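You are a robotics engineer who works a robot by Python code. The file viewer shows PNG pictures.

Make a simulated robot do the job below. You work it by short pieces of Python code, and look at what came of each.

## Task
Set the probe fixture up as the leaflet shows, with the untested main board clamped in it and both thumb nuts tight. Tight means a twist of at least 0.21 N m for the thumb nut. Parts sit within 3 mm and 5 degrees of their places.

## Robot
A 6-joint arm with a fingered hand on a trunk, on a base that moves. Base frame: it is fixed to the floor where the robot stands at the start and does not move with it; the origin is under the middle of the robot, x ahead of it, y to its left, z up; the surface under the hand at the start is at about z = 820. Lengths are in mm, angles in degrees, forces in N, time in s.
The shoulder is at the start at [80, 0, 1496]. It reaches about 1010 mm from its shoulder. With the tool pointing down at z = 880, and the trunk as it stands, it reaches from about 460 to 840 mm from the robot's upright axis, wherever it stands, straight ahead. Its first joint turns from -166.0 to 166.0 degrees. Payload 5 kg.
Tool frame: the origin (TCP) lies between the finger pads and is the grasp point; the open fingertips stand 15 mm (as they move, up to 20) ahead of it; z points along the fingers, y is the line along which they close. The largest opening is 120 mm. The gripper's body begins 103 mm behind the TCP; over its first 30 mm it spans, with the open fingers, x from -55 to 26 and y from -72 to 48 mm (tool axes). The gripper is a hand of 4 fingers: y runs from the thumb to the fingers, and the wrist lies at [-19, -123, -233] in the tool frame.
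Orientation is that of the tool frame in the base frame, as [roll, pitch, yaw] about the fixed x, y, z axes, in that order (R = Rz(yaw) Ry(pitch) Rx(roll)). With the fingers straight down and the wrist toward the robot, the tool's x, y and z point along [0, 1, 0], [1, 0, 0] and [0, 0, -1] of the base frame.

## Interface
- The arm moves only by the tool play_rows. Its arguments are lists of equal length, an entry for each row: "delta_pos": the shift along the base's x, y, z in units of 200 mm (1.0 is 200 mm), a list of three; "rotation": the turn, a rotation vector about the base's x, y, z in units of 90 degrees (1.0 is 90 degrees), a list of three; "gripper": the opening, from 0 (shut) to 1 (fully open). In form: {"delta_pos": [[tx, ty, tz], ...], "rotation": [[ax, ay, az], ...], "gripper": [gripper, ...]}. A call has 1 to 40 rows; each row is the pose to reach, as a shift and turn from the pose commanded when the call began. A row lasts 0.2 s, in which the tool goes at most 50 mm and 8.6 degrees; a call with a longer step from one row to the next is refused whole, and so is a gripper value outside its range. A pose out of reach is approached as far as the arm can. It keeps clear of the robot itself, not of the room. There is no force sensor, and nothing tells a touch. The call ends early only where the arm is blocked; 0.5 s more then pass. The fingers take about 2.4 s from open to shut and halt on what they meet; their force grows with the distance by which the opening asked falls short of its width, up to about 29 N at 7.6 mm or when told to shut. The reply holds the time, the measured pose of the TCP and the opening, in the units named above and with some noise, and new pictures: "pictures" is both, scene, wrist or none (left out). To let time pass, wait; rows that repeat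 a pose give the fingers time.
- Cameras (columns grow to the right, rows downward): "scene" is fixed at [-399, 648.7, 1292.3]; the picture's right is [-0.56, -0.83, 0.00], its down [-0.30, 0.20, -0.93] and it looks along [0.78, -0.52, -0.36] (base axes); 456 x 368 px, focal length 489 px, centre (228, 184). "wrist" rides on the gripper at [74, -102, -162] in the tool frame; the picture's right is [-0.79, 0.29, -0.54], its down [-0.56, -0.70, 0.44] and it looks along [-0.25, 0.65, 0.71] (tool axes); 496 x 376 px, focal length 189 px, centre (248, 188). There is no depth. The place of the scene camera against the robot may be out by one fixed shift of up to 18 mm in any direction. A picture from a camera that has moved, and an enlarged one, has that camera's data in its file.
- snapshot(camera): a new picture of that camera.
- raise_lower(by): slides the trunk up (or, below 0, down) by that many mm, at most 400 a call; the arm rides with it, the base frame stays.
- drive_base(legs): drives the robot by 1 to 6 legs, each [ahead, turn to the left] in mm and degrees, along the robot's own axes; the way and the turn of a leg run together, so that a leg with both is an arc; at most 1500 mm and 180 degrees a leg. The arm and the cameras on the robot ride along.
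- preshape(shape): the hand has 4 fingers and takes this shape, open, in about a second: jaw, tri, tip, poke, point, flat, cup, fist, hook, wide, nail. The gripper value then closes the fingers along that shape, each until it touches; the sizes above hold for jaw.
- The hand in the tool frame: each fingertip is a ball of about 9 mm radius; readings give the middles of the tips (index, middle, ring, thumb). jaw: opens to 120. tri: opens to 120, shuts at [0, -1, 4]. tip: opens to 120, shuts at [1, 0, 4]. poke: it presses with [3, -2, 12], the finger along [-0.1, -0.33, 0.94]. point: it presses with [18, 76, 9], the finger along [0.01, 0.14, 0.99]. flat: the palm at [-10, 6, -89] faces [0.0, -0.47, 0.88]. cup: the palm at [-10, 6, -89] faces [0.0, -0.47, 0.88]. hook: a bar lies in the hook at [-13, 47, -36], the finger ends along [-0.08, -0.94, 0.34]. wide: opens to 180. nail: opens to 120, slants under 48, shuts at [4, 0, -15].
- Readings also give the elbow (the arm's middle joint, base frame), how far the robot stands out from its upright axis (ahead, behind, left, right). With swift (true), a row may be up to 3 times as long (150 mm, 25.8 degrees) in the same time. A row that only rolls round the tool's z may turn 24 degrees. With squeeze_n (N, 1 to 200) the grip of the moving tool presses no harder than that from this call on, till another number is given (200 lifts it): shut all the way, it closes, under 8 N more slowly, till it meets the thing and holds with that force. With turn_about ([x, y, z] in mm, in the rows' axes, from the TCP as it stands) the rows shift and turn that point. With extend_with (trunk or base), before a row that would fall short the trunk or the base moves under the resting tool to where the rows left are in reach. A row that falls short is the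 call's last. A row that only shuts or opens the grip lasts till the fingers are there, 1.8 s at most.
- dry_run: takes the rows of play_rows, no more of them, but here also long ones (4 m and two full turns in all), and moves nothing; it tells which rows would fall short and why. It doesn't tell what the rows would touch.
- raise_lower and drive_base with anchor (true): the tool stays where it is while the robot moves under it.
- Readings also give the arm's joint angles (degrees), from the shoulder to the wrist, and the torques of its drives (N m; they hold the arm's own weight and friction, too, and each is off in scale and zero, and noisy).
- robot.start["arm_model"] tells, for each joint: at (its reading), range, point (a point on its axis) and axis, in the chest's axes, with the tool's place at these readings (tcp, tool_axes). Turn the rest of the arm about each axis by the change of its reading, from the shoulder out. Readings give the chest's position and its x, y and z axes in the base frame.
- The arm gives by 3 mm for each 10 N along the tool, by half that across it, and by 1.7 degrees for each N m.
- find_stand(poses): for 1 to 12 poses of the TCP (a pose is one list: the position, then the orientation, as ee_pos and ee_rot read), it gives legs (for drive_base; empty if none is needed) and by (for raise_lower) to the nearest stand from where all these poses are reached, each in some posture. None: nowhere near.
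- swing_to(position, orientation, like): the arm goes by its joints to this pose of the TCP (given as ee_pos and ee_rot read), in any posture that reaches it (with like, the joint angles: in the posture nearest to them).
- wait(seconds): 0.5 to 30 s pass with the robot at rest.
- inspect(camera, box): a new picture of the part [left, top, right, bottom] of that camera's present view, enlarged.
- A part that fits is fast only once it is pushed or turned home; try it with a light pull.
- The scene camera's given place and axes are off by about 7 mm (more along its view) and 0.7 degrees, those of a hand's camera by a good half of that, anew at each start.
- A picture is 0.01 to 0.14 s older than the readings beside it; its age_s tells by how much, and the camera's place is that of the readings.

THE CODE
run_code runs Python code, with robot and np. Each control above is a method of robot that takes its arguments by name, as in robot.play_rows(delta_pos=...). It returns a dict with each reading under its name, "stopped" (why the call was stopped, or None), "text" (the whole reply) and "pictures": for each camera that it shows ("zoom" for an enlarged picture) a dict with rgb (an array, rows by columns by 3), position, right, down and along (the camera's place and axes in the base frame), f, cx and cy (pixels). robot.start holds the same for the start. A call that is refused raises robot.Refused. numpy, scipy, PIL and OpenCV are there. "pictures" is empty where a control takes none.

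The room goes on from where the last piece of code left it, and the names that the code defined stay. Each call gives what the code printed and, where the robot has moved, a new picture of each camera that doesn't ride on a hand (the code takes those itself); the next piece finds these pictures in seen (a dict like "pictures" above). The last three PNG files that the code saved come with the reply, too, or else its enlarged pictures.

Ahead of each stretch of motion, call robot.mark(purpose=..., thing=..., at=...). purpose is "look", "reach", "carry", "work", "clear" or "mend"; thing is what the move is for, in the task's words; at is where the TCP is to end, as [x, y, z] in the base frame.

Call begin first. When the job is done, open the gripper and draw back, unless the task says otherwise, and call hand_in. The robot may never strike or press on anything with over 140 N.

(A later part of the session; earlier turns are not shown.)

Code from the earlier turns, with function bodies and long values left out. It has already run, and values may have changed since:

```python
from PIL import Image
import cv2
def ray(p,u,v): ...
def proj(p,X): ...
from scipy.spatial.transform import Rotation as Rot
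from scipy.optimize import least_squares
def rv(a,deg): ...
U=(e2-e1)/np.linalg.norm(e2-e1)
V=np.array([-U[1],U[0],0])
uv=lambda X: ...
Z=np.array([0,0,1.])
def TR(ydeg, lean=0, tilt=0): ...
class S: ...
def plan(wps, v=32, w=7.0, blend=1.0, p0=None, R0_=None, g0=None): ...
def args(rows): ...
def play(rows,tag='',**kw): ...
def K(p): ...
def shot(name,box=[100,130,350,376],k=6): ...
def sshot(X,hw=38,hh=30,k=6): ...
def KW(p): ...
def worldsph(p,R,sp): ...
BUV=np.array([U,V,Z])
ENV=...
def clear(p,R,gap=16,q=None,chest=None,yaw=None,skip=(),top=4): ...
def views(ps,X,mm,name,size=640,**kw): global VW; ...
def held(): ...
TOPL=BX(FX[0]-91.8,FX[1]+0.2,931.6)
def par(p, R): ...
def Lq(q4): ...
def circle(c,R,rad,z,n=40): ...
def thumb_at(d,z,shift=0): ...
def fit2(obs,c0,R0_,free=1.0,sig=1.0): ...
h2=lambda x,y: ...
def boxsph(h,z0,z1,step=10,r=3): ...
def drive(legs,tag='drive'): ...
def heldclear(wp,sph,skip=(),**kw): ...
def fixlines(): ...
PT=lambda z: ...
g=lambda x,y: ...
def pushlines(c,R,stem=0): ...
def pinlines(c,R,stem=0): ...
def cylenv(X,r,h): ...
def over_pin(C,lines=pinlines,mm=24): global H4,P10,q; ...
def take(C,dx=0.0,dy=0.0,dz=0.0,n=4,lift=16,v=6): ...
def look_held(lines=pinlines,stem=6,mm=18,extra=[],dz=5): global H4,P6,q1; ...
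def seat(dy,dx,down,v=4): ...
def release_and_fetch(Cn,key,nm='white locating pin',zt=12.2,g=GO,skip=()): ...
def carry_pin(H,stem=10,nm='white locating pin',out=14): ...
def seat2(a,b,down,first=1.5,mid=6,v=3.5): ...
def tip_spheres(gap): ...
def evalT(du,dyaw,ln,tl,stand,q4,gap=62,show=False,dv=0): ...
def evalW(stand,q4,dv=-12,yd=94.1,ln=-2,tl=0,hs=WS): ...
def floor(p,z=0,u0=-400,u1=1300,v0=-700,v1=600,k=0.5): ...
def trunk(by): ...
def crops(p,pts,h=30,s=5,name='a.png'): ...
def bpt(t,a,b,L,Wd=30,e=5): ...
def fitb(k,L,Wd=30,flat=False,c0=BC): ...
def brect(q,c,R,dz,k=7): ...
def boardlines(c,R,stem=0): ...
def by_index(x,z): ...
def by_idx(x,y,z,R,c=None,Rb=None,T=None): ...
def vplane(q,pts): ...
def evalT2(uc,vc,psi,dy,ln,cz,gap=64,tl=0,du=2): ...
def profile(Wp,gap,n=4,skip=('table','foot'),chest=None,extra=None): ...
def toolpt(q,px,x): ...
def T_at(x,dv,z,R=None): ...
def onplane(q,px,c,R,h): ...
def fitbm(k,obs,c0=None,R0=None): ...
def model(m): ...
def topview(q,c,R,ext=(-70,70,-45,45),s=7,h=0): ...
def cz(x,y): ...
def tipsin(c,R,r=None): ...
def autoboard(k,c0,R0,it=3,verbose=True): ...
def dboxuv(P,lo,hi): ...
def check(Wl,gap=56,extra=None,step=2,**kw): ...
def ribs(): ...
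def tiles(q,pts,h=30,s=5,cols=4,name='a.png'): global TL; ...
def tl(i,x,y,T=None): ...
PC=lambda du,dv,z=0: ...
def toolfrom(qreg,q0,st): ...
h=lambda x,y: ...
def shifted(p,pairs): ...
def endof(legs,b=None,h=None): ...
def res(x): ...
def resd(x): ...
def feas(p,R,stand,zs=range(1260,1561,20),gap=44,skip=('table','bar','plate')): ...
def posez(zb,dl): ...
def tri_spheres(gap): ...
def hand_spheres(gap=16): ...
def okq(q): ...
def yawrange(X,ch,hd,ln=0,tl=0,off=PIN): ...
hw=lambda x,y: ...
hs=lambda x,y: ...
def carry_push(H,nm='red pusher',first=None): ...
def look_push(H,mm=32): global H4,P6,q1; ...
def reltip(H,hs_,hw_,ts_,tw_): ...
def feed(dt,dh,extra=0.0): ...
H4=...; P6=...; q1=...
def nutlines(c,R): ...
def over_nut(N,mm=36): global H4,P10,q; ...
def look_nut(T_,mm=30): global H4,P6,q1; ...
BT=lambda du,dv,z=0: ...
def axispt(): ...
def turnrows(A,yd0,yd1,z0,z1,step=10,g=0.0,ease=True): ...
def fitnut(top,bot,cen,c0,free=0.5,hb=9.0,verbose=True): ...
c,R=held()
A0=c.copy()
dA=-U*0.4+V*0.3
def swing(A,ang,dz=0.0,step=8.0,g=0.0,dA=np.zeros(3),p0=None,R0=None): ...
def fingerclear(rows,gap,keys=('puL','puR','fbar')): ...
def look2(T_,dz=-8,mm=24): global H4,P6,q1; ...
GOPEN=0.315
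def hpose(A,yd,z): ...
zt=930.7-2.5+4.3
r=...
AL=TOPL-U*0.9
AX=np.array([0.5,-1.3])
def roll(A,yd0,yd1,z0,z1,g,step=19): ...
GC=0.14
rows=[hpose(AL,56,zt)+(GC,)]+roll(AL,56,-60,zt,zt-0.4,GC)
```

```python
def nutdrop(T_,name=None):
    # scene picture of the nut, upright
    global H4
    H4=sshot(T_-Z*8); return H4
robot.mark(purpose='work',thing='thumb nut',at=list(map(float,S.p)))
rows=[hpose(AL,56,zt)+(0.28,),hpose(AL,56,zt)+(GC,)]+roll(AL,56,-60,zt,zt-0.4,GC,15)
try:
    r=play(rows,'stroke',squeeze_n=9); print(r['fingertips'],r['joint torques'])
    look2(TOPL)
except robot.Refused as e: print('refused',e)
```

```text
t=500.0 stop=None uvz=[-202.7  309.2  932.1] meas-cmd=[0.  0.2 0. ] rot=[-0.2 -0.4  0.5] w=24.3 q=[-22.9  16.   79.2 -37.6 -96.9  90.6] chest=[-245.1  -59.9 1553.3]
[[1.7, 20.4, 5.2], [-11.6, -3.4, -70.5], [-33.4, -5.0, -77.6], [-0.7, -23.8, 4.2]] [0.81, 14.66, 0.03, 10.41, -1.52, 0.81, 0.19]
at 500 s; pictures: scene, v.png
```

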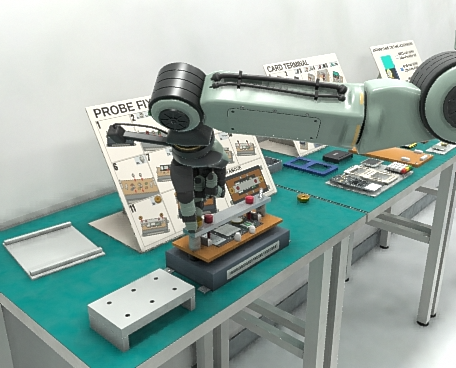

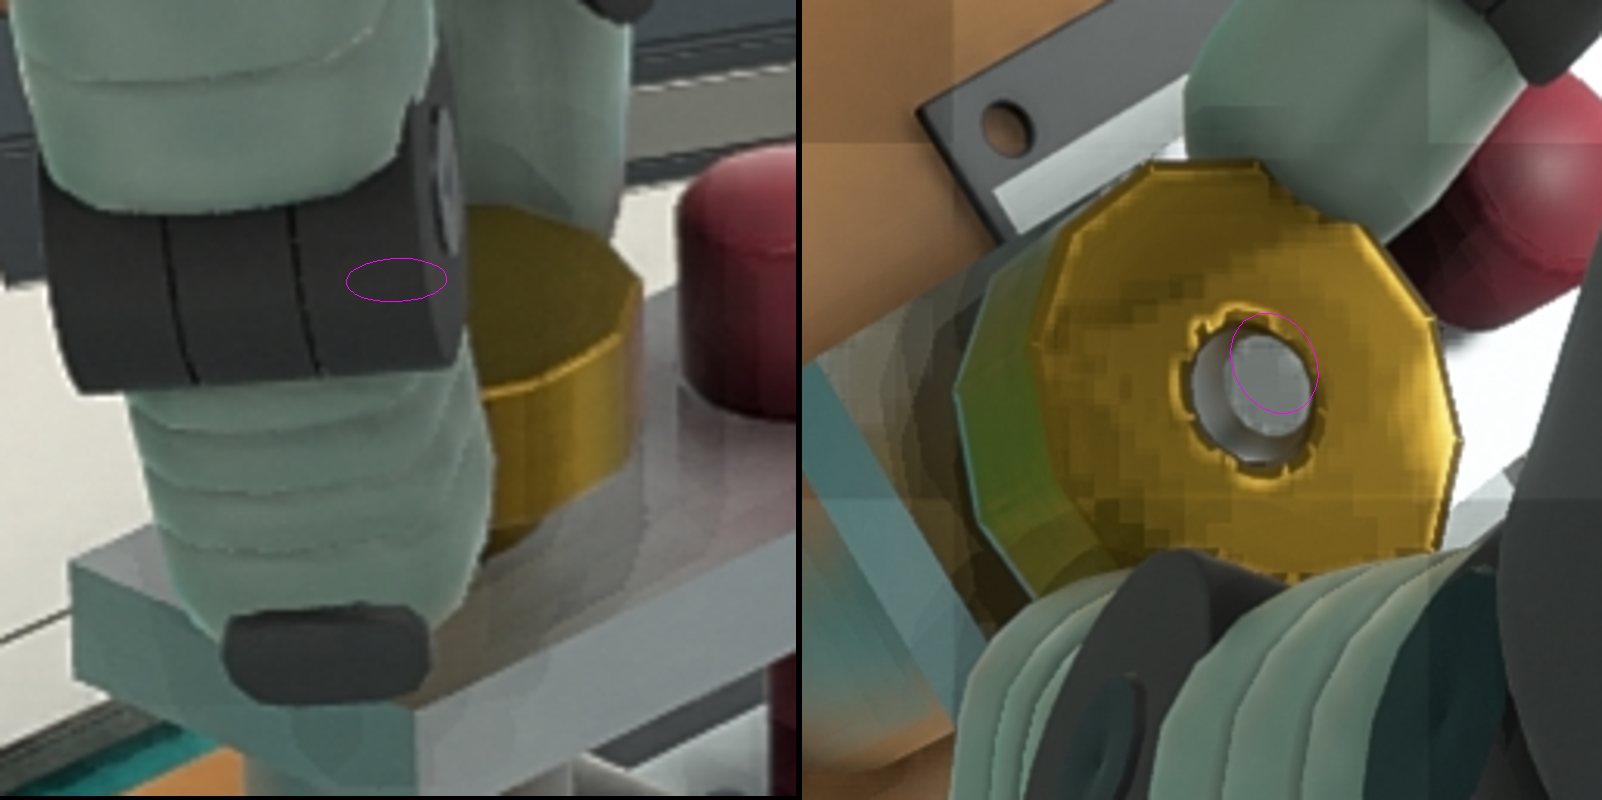

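```python
def back(A,y0,y1,z,step=19):
    rows=[(S.p.copy(),S.R.copy(),GOPEN)]+roll(A,y0,y1,S.p[2],z,GOPEN,step)
    return play(rows,'back')
zt-=0.4
r=back(AL,-60,56,zt); print(r['fingertips'],r['joint torques'])
look2(TOPL)
```

```text
t=503.3 stop=None uvz=[-203.9  310.6  931.9] meas-cmd=[ 1.   0.7 -0.2] rot=[-0.1 -0.5  0.5] w=36.8 q=[  2.4   7.9  90.2  27.1 -72.4 -49.2] chest=[-243.   -61.1 1551.6]
[[0.3, 28.4, 5.2], [-11.3, -3.6, -55.5], [-33.1, -7.7, -65.6], [-0.3, -28.6, 3.1]] [-0.46, 12.29, 0.43, 9.61, 0.92, 1.0, -0.04]
at 503 s; pictures: scene, v.png
```

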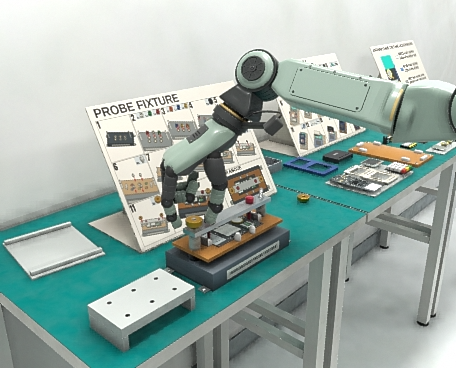

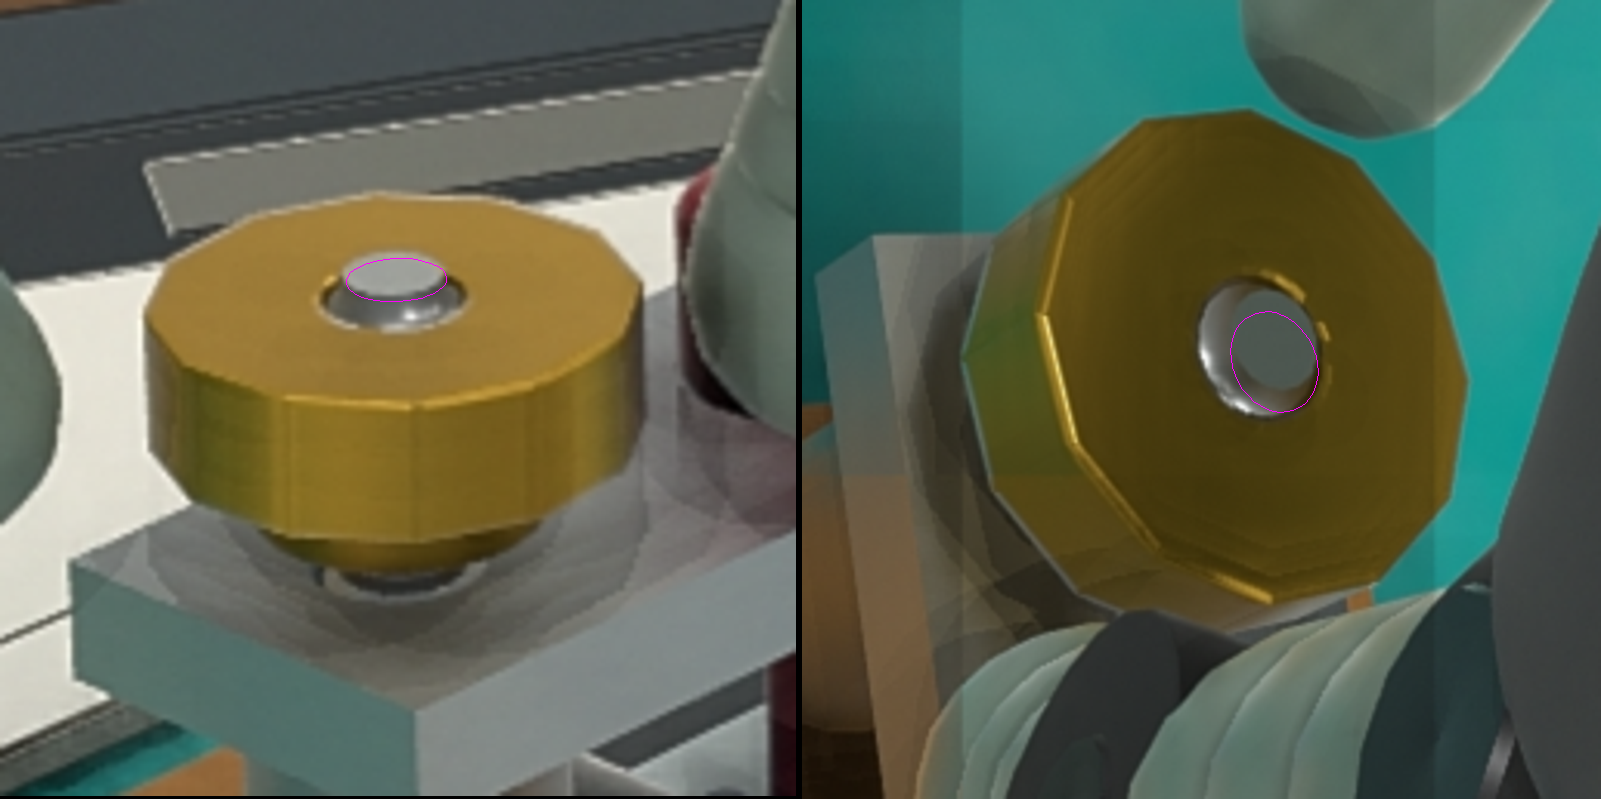

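```python
Y0,Y1=58,-63; GOPEN=0.305
def cycle(A,ya,yb,z,dz=0.41,step=17):
    return [hpose(A,ya,z)+(GC,)]+roll(A,ya,yb,z,z-dz,GC,step)+[hpose(A,yb,z-dz)+(GOPEN,)]+roll(A,yb,ya,z-dz,z-dz,GOPEN,21)
print(fingerclear([hpose(AL,Y0,zt-3.5)+(0,),hpose(AL,Y1,zt-3.5)+(0,)],37),fingerclear([hpose(AL,y_,zt-3.5)+(0,) for y_ in range(Y1,Y0,10)],27))
pre=[hpose(AL,Y0,zt)+(GOPEN,)]
for k in range(2):
    rows=pre+cycle(AL,Y0,Y1,zt)+cycle(AL,Y0,Y1,zt-0.41); pre=[]
    r=play(rows,'strokes',squeeze_n=9); zt-=0.82
    if r['stopped'] or 'short' in r['text']: break
print(len(rows)); look2(TOPL)
```

```text
{'fbar': (2.1, 0, 58), 'puL': (2.6, 1, -63), 'puR': (99.3, 1, -63)} {'fbar': (1.7, 12, 57), 'puL': (3.3, 0, -63), 'puR': (96.2, 2, -43)}
t=515.7 stop=None uvz=[-204.   310.8  932. ] meas-cmd=[0.9 0.9 0.7] rot=[ 0.2 -0.6  0.2] w=39.0 q=[  2.7   8.3  89.6  28.1 -73.  -51.2] chest=[-244.2  -61.  1552.6]
t=528.1 stop=None uvz=[-204.   310.4  931.6] meas-cmd=[0.9 0.4 1.1] rot=[ 0.1 -0.3  0.3] w=36.9 q=[  2.8   8.6  89.2  28.3 -73.2 -51.2] chest=[-245.2  -61.9 1552.3]
36
at 528 s; pictures: scene, v.png
```

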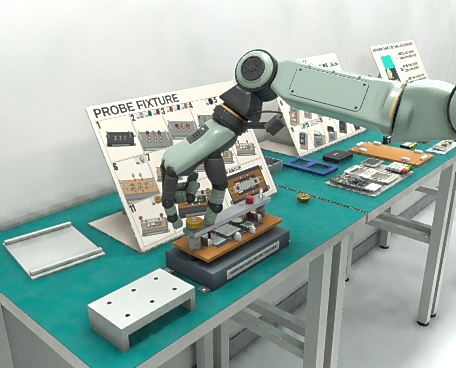

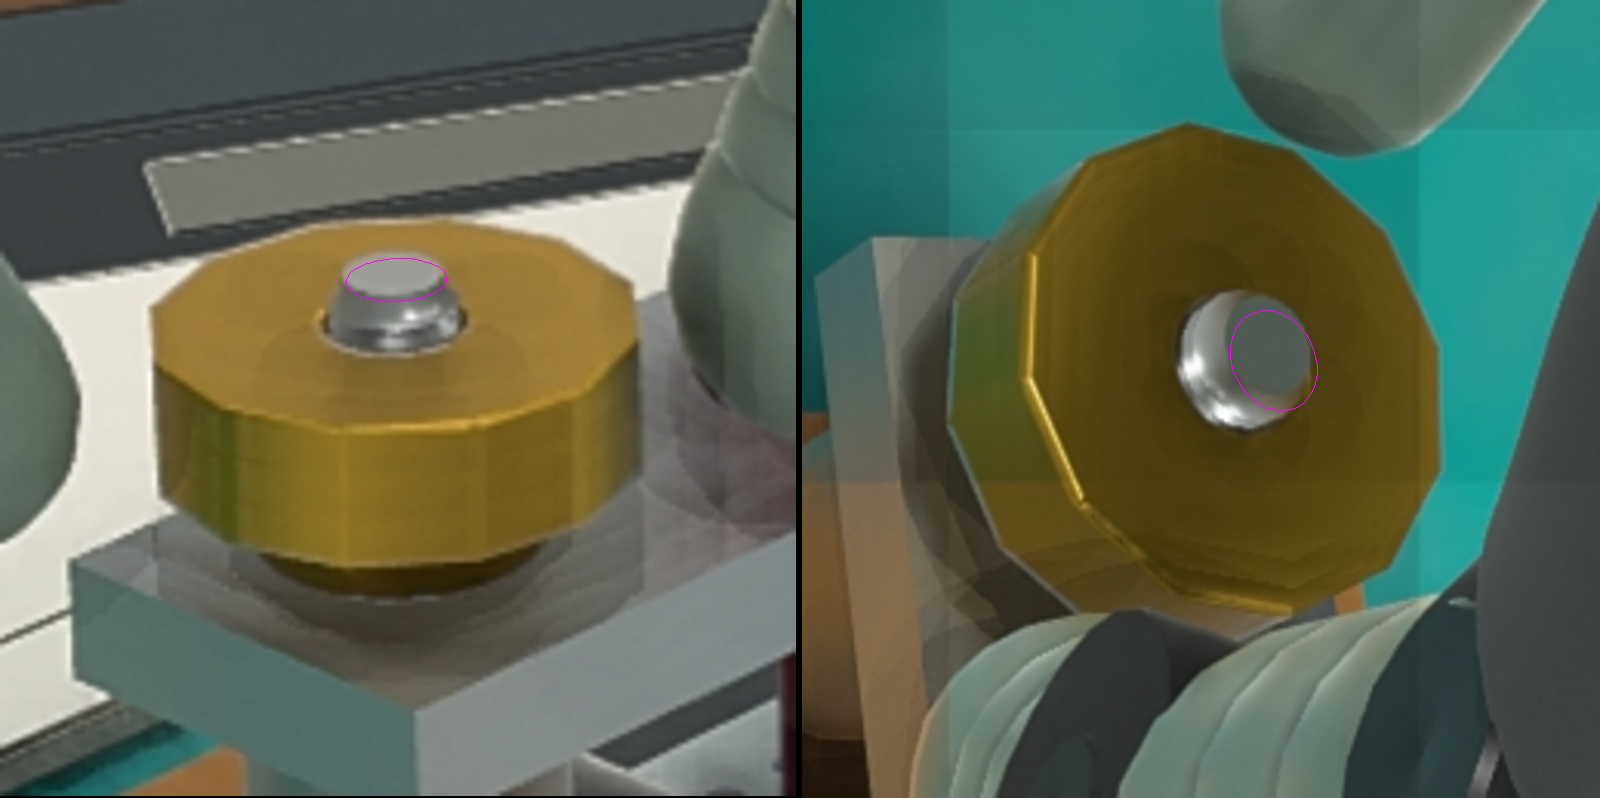

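```python
rows=cycle(AL,Y0,Y1,zt)+cycle(AL,Y0,Y1,zt-0.41)
r=play(rows,'strokes',squeeze_n=9); zt-=0.82
if not r['stopped']:
    r=play(cycle(AL,Y0,Y1,zt),'strokes',squeeze_n=9); zt-=0.41
look2(TOPL)
```

```text
t=540.7 stop=None uvz=[-204.1  310.7  930.4] meas-cmd=[0.7 0.8 0.8] rot=[ 0.3 -0.2  0.4] w=36.7 q=[  2.8   8.7  88.9  28.4 -73.3 -51.4] chest=[-244.8  -61.8 1552.3]
t=546.9 stop=None uvz=[-204.   309.7  929.1] meas-cmd=[ 0.9 -0.2 -0.1] rot=[ 0.3 -0.5  0.3] w=38.5 q=[  2.8   8.3  89.2  28.3 -72.7 -51.5] chest=[-244.   -61.3 1553.3]
at 547 s; pictures: scene, v.png
```

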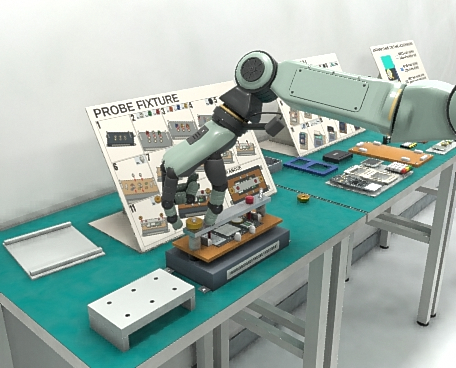

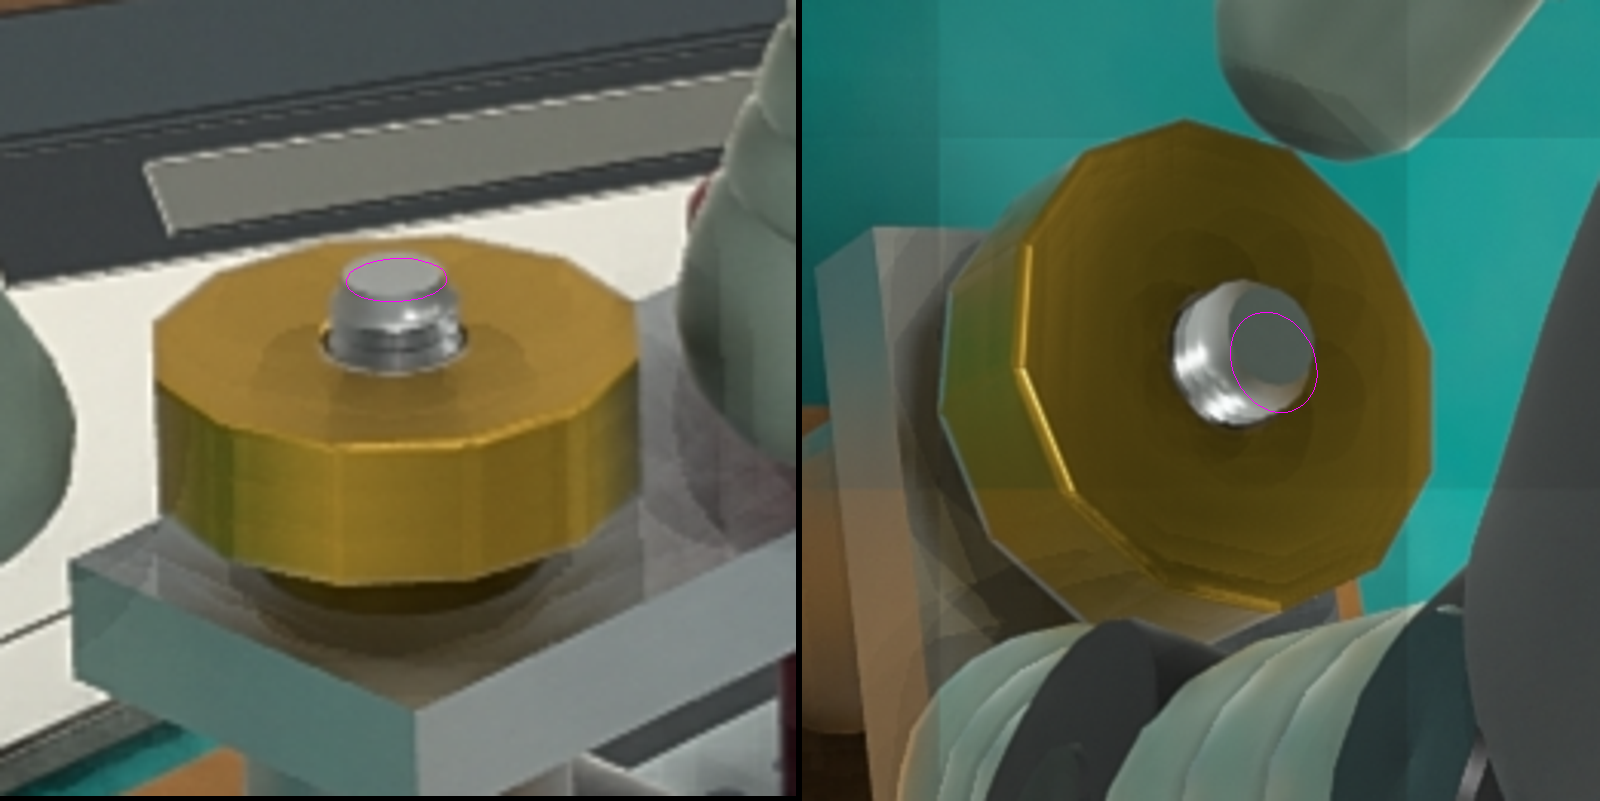

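```python
def halfstroke(A,ya,yb,z,dz=0.41,n=9,g=GC,step=17,close=True):
    return play(([hpose(A,ya,z)+(g,)] if close else [])+roll(A,ya,yb,z,z-dz,g,step),'stroke',squeeze_n=n)
zt=max(zt,929.2)
r=halfstroke(AL,Y0,Y1,S.p[2],0.3); print(r['fingertips'],r['joint torques'])
look2(TOPL); LD=shot('ld',[60,90,400,376],k=4)
```

```text
t=550.2 stop=None uvz=[-202.2  308.3  928.5] meas-cmd=[ 0.5 -0.6 -0.4] rot=[-0.1 -0.2  0.5] w=23.6 q=[-22.9  16.9  77.4 -37.2 -97.9  93.5] chest=[-244.9  -60.5 1552.7]
[[1.3, 19.0, 4.6], [-10.5, -3.3, -69.8], [-33.2, -4.1, -78.0], [-1.1, -23.2, 3.1]] [0.87, 14.84, 0.07, 10.24, -1.49, 0.33, -0.01]
at 550 s; pictures: scene, v.png
```

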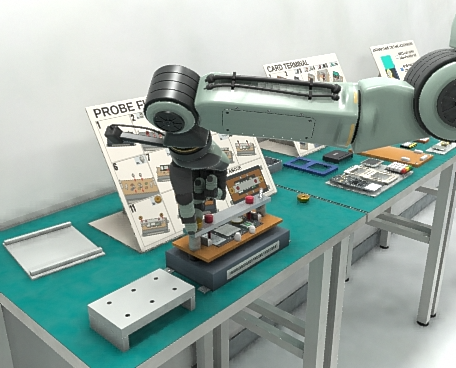

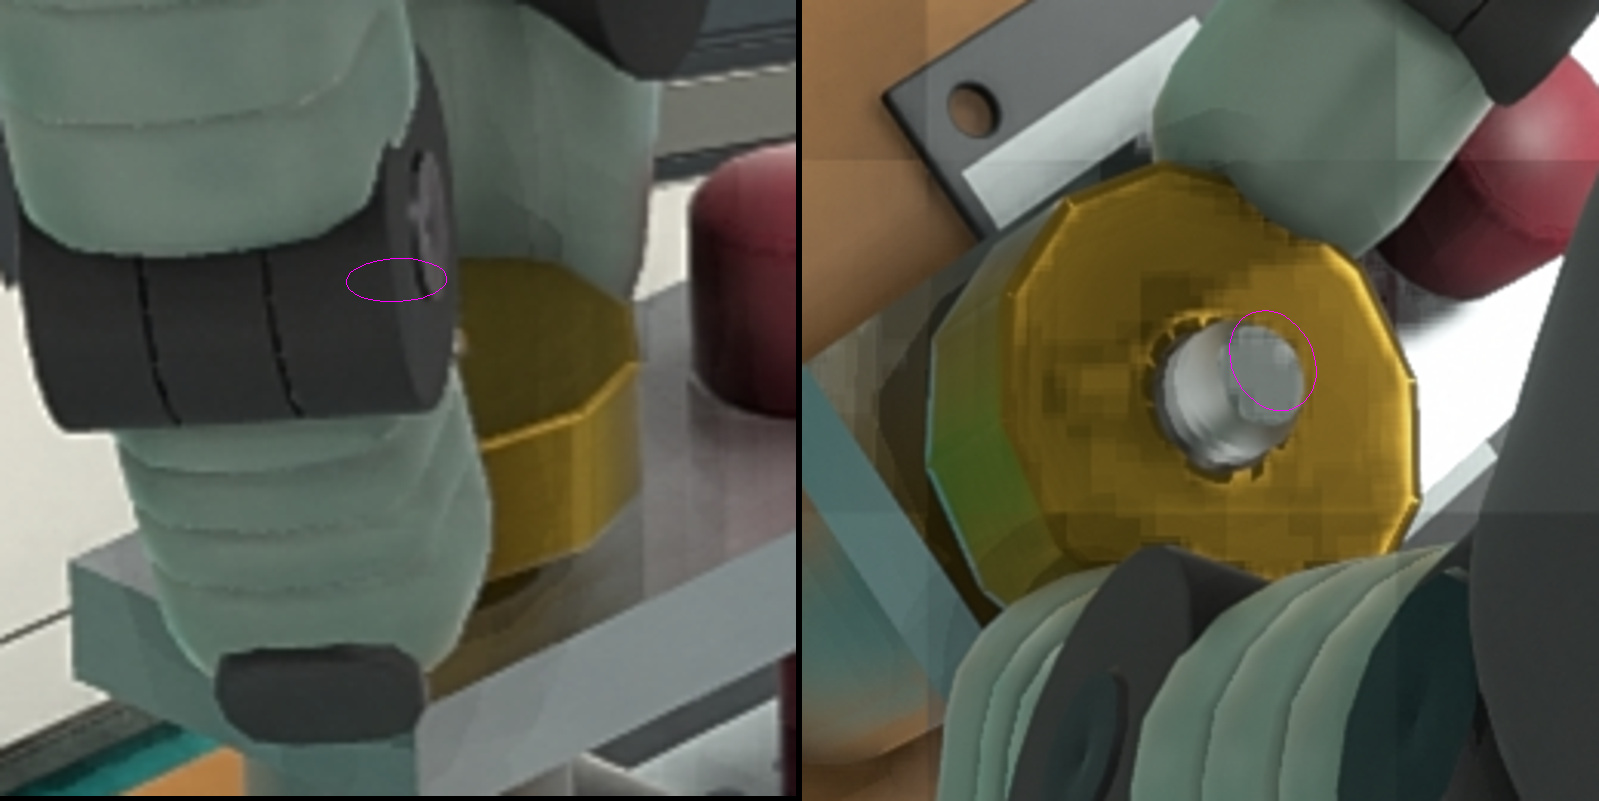

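```python
def gauge(pa,pb,verbose=True):
    qa=KW(pa); A=cv2.cvtColor(pa['rgb'],cv2.COLOR_RGB2GRAY); B=cv2.cvtColor(pb['rgb'],cv2.COLOR_RGB2GRAY)
    m=np.full(A.shape,255,np.uint8); st=pa['st']
    for x in np.vstack([worldsph(st[0],st[1],hand_spheres(34)),np.r_[st[0],22][None]]):
        d=(x[:3]-qa['position'])@qa['along']
        if d>15: c_=proj(qa,x[:3]); cv2.circle(m,(int(c_[0]),int(c_[1])),int((x[3]+5)*qa['f']/d),0,-1)
    nz=lambda I:cv2.normalize(cv2.GaussianBlur(I.astype(np.float32),(0,0),1.0)-cv2.GaussianBlur(I.astype(np.float32),(0,0),12),None,0,255,cv2.NORM_MINMAX).astype(np.uint8)
    A2,B2=nz(A),nz(B)
    P0=cv2.goodFeaturesToTrack(A2,500,0.03,12,mask=m,blockSize=7); P1,ok,_=cv2.calcOpticalFlowPyrLK(A2,B2,P0,None,winSize=(25,25),maxLevel=3)
    P0=P0[ok[:,0]==1,0]+.5; P1=P1[ok[:,0]==1,0]+.5
    o=np.array(qa['position']); D=np.array([ray(qa,*p_)[1] for p_ in P0]); D/=np.linalg.norm(D,axis=1)[:,None]; t=np.full(len(D),60.)
    for i in range(60):
        P=(o+D*t[:,None])@BUV.T; d=np.min([f(P) for k,f in ENV.items()],0); t=np.minimum(t+d,900)
    X=o+D*t[:,None]; g=(np.abs(d)<1)&(t<600)&(uv(o)[1]+ (D*t[:,None])@V>208); X,P1=X[g],P1[g]
    def res(x):   # hand moved by x (about the TCP) between a and b
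        R=Rot.from_rotvec(np.radians(x[:3])).as_matrix(); return (proj(qa,(X-st[0]-x[3:])@R+st[0])-P1).ravel()
    s=least_squares(res,np.zeros(6),loss='cauchy',f_scale=0.3)
    if verbose: print('n',len(X),'med',np.median(np.abs(s.fun)).round(2),'rot(u,v,z)',np.round(s.x[:3]@BUV.T,3).tolist(),'shift',np.round(s.x[3:]@BUV.T,2).tolist(),'=> twist %.2f N m'%(-s.x[2]/1.7))
    return s.x
r=play([(S.p.copy(),S.R.copy(),GOPEN)],'open'); print(r['fingertips'],r['joint torques'])
UL=shot('ul',[60,90,400,376],k=4); gauge(LD,UL)
r=play(roll(AL,Y1,Y0,S.p[2],928.8,GOPEN,21),'back')
look2(TOPL)
```

```text
t=551.7 stop=None uvz=[-201.5  308.9  929.2] meas-cmd=[ 1.2 -0.   0.3] rot=[-0.3  0.1  0.6] w=36.5 q=[-22.7  17.2  77.1 -37.1 -98.1  93.1] chest=[-244.6  -60.6 1552.8]
[[-0.6, 28.1, 5.4], [-10.3, -5.0, -56.6], [-33.1, -7.2, -67.3], [0.0, -29.4, 2.5]] [-0.28, 13.92, -0.32, 10.22, -0.98, 0.18, -0.1]
n 172 med 0.14 rot(u,v,z) [-0.411, -0.032, 0.116] shift [0.41, 0.72, 0.38] => twist -0.07 N m
t=554.1 stop=None uvz=[-204.6  310.3  929.9] meas-cmd=[0.3 0.4 1.1] rot=[-0.  -0.4  0.4] w=36.6 q=[  2.7   8.6  89.   28.2 -73.2 -51.4] chest=[-244.5  -60.6 1552.8]
at 554 s; pictures: scene, v.png
```

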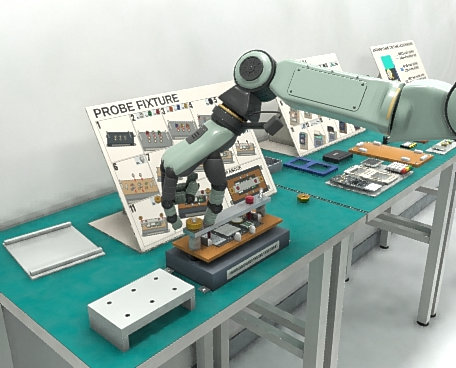

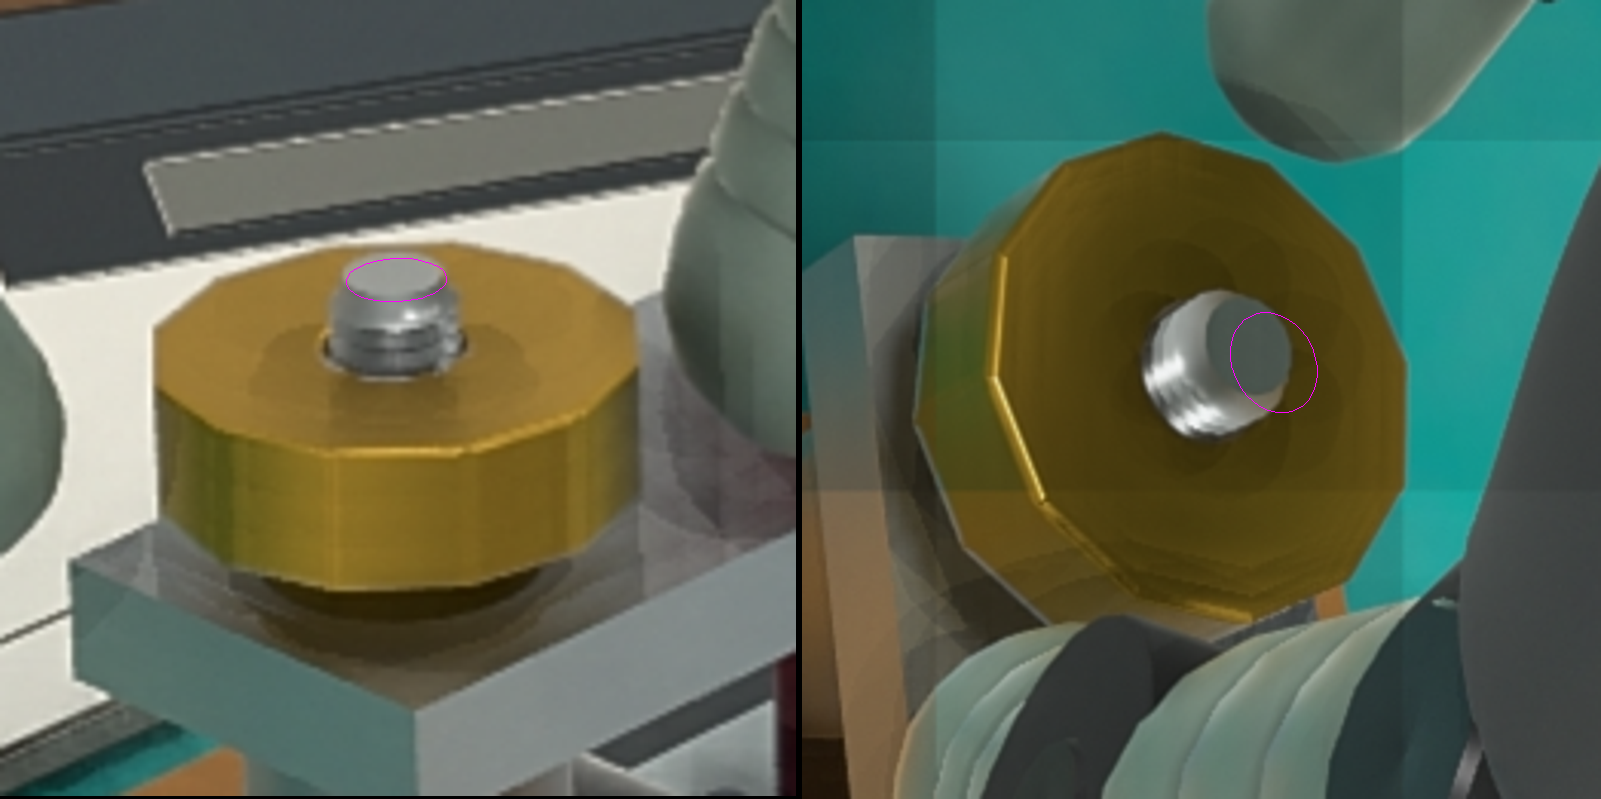

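```python
zt=928.6
r=halfstroke(AL,Y0,5,zt,0.1,n=20,g=0.0,step=12); print(r['fingertips'],r['joint torques'])
look2(TOPL)
```

```text
t=556.8 stop=None uvz=[-202.6  309.3  928.2] meas-cmd=[ 1.  -0.8 -0.3] rot=[ 0.  -0.3  0.4] w=22.3 q=[-10.9   1.8  96.9 -11.8 -63.4  19.7] chest=[-244.7  -60.8 1552.8]
[[2.5, 18.6, 5.1], [-10.8, -3.1, -70.8], [-33.9, -4.8, -79.0], [-0.7, -23.0, 3.2]] [-0.92, 11.62, -0.16, 11.1, -0.17, 1.73, 0.04]
at 557 s; pictures: scene, v.png
```

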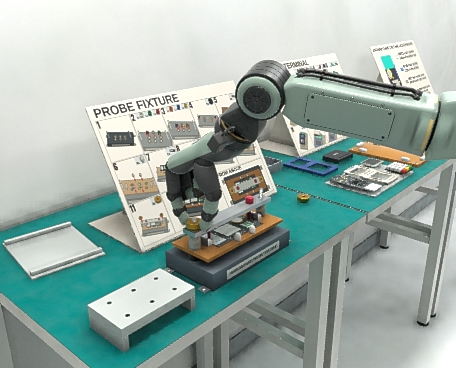

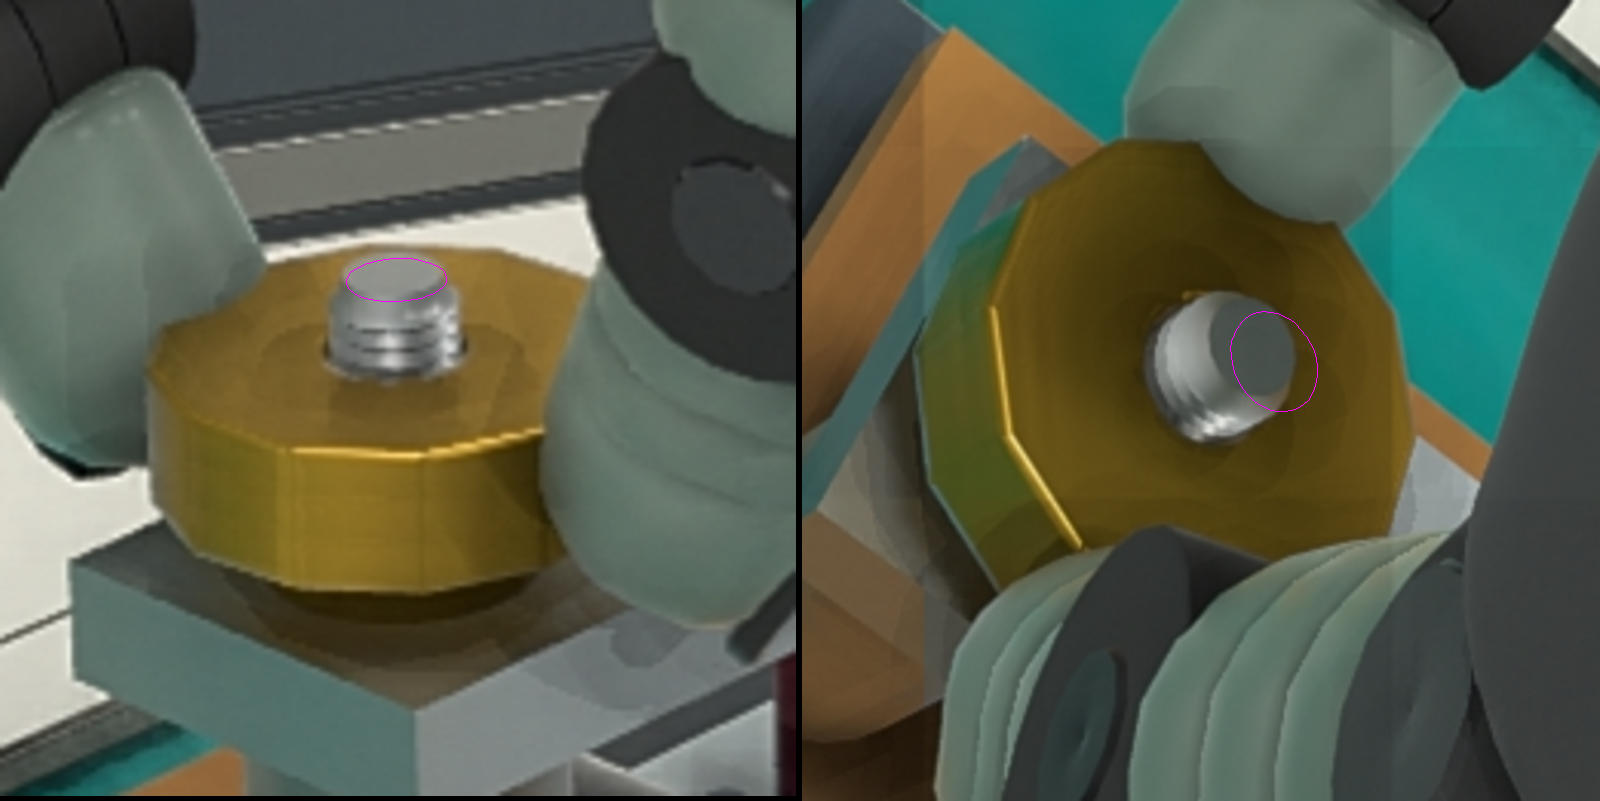

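```python
def phase(T_,zt_,p=None):
    # turn of the nut (mod 30 deg) from its outline in a still wrist picture
    q_=KW(p); return q_
r=halfstroke(AL,5,-20,zt-0.1,0.05,n=20,g=0.0,step=8,close=False); print(r['fingertips'],r['joint torques'])
look2(TOPL)
```

```text
t=558.2 stop=None uvz=[-202.3  309.5  928. ] meas-cmd=[ 0.9 -0.3 -0.5] rot=[0.  0.  0.3] w=21.9 q=[-17.9   5.   93.2 -28.5 -74.3  51.7] chest=[-244.8  -60.8 1552.8]
[[2.5, 18.6, 5.1], [-10.8, -3.1, -70.8], [-33.9, -4.8, -79.0], [-0.1, -21.2, 4.6]] [-0.52, 12.46, -0.6, 11.01, -0.68, 1.82, 0.09]
at 558 s; pictures: scene, v.png
```

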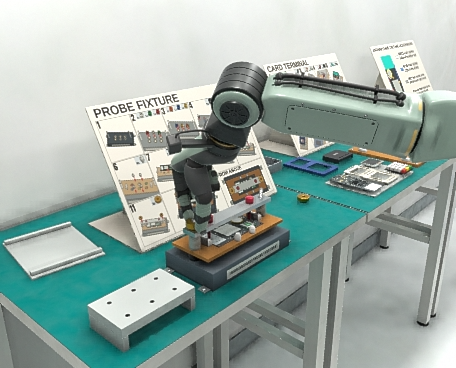

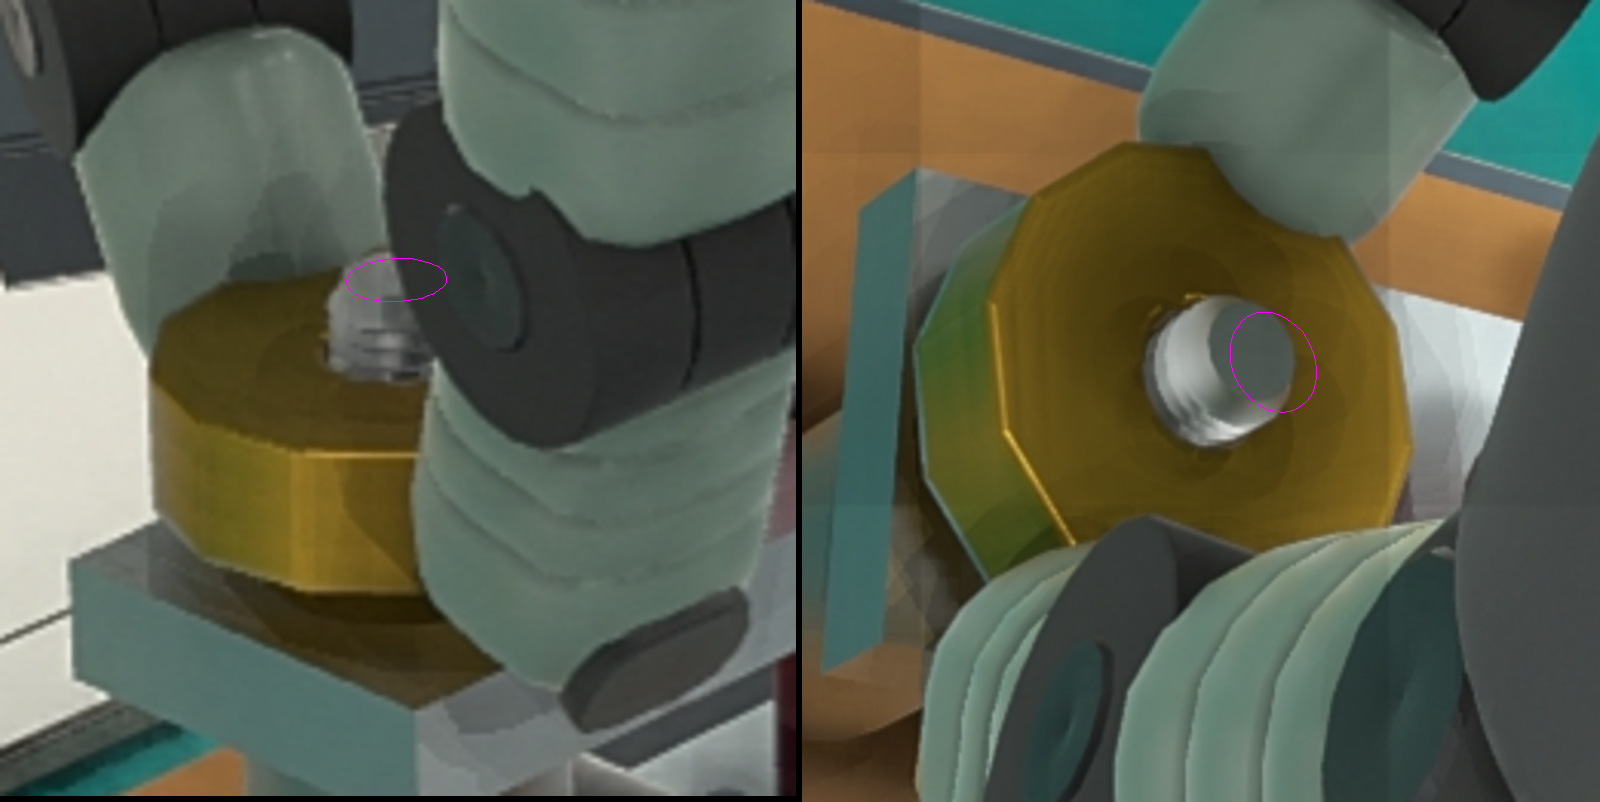

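```python
r=halfstroke(AL,-20,Y1,zt-0.15,0.1,n=20,g=0.0,step=9,close=False); print(r['fingertips'],r['joint torques'])
look2(TOPL); LD=shot('ld',[60,90,400,376],k=4)
```

```text
t=559.7 stop=None uvz=[-202.8  309.1  927.6] meas-cmd=[-0.1  0.2 -0.8] rot=[ 0.1 -0.2  0.5] w=21.6 q=[-22.8  16.9  77.3 -37.1 -97.8  93.5] chest=[-245.2  -60.4 1552.8]
[[2.5, 18.6, 5.1], [-10.8, -3.1, -70.8], [-33.9, -4.8, -79.0], [0.5, -22.2, 4.6]] [-0.45, 14.74, -0.07, 10.49, -1.24, 0.84, 0.18]
at 560 s; pictures: scene, v.png
```

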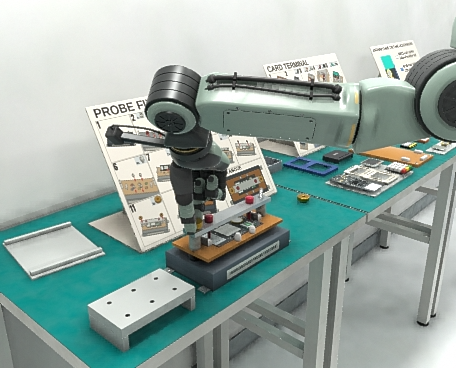

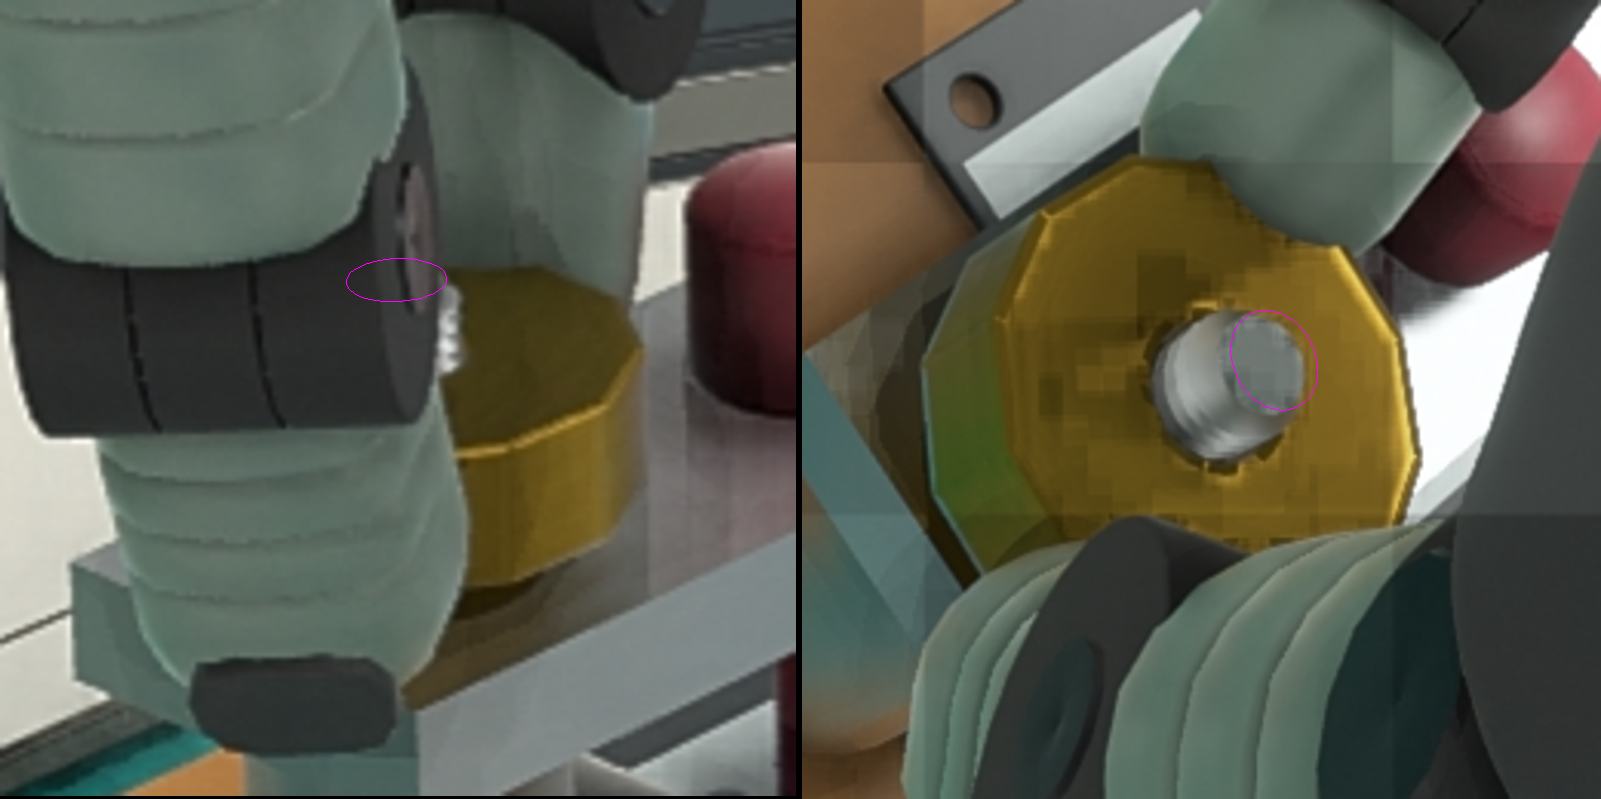

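```python
r=play([(S.p.copy(),S.R.copy(),GOPEN)],'open'); print(r['fingertips'],r['joint torques'])
UL=shot('ul',[60,90,400,376],k=4); gauge(LD,UL)
zt=928.4
r=play(roll(AL,Y1,Y0,S.p[2],zt,GOPEN,21),'back')
look2(TOPL); I0=Image.open('v.png').copy()
r=halfstroke(AL,Y0,18,zt,0.1,n=20,g=0.0,step=10); print(r['fingertips'],r['joint torques'])
look2(TOPL); I0.save('a.png')
```

```text
t=561.2 stop=None uvz=[-202.6  308.8  927.7] meas-cmd=[ 0.1 -0.2 -0.6] rot=[-0.  -0.1  0.5] w=35.9 q=[-22.7  17.1  77.  -37.1 -97.8  93.4] chest=[-244.6  -60.6 1552.8]
[[0.2, 28.0, 5.0], [-11.5, -3.6, -58.8], [-32.8, -9.0, -67.1], [0.4, -30.0, 3.7]] [-0.13, 13.56, -0.04, 9.66, -0.91, 0.21, -0.08]
n 170 med 0.05 rot(u,v,z) [-0.114, -0.049, -0.149] shift [0.18, 1.37, 0.17] => twist 0.09 N m
t=563.6 stop=None uvz=[-205.1  310.3  927.3] meas-cmd=[-0.2  0.4 -1.1] rot=[ 0.3 -0.3  0.4] w=36.1 q=[  2.8   8.4  88.8  28.7 -72.7 -51.7] chest=[-241.7  -60.  1552.7]
t=566.5 stop=None uvz=[-205.1  311.3  927.4] meas-cmd=[-1.2  1.1 -0.9] rot=[-0.1 -0.3  0.2] w=21.9 q=[ -7.1   1.9  96.9  -0.9 -61.6   1.2] chest=[-241.8  -59.7 1552.6]
[[1.6, 18.5, 4.7], [-11.4, -2.9, -69.4], [-33.7, -6.5, -75.9], [-0.2, -22.1, 3.4]] [0.48, 10.99, 0.37, 12.4, 0.01, 1.64, -0.06]
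at 567 s; pictures: scene, v.png, a.png
```

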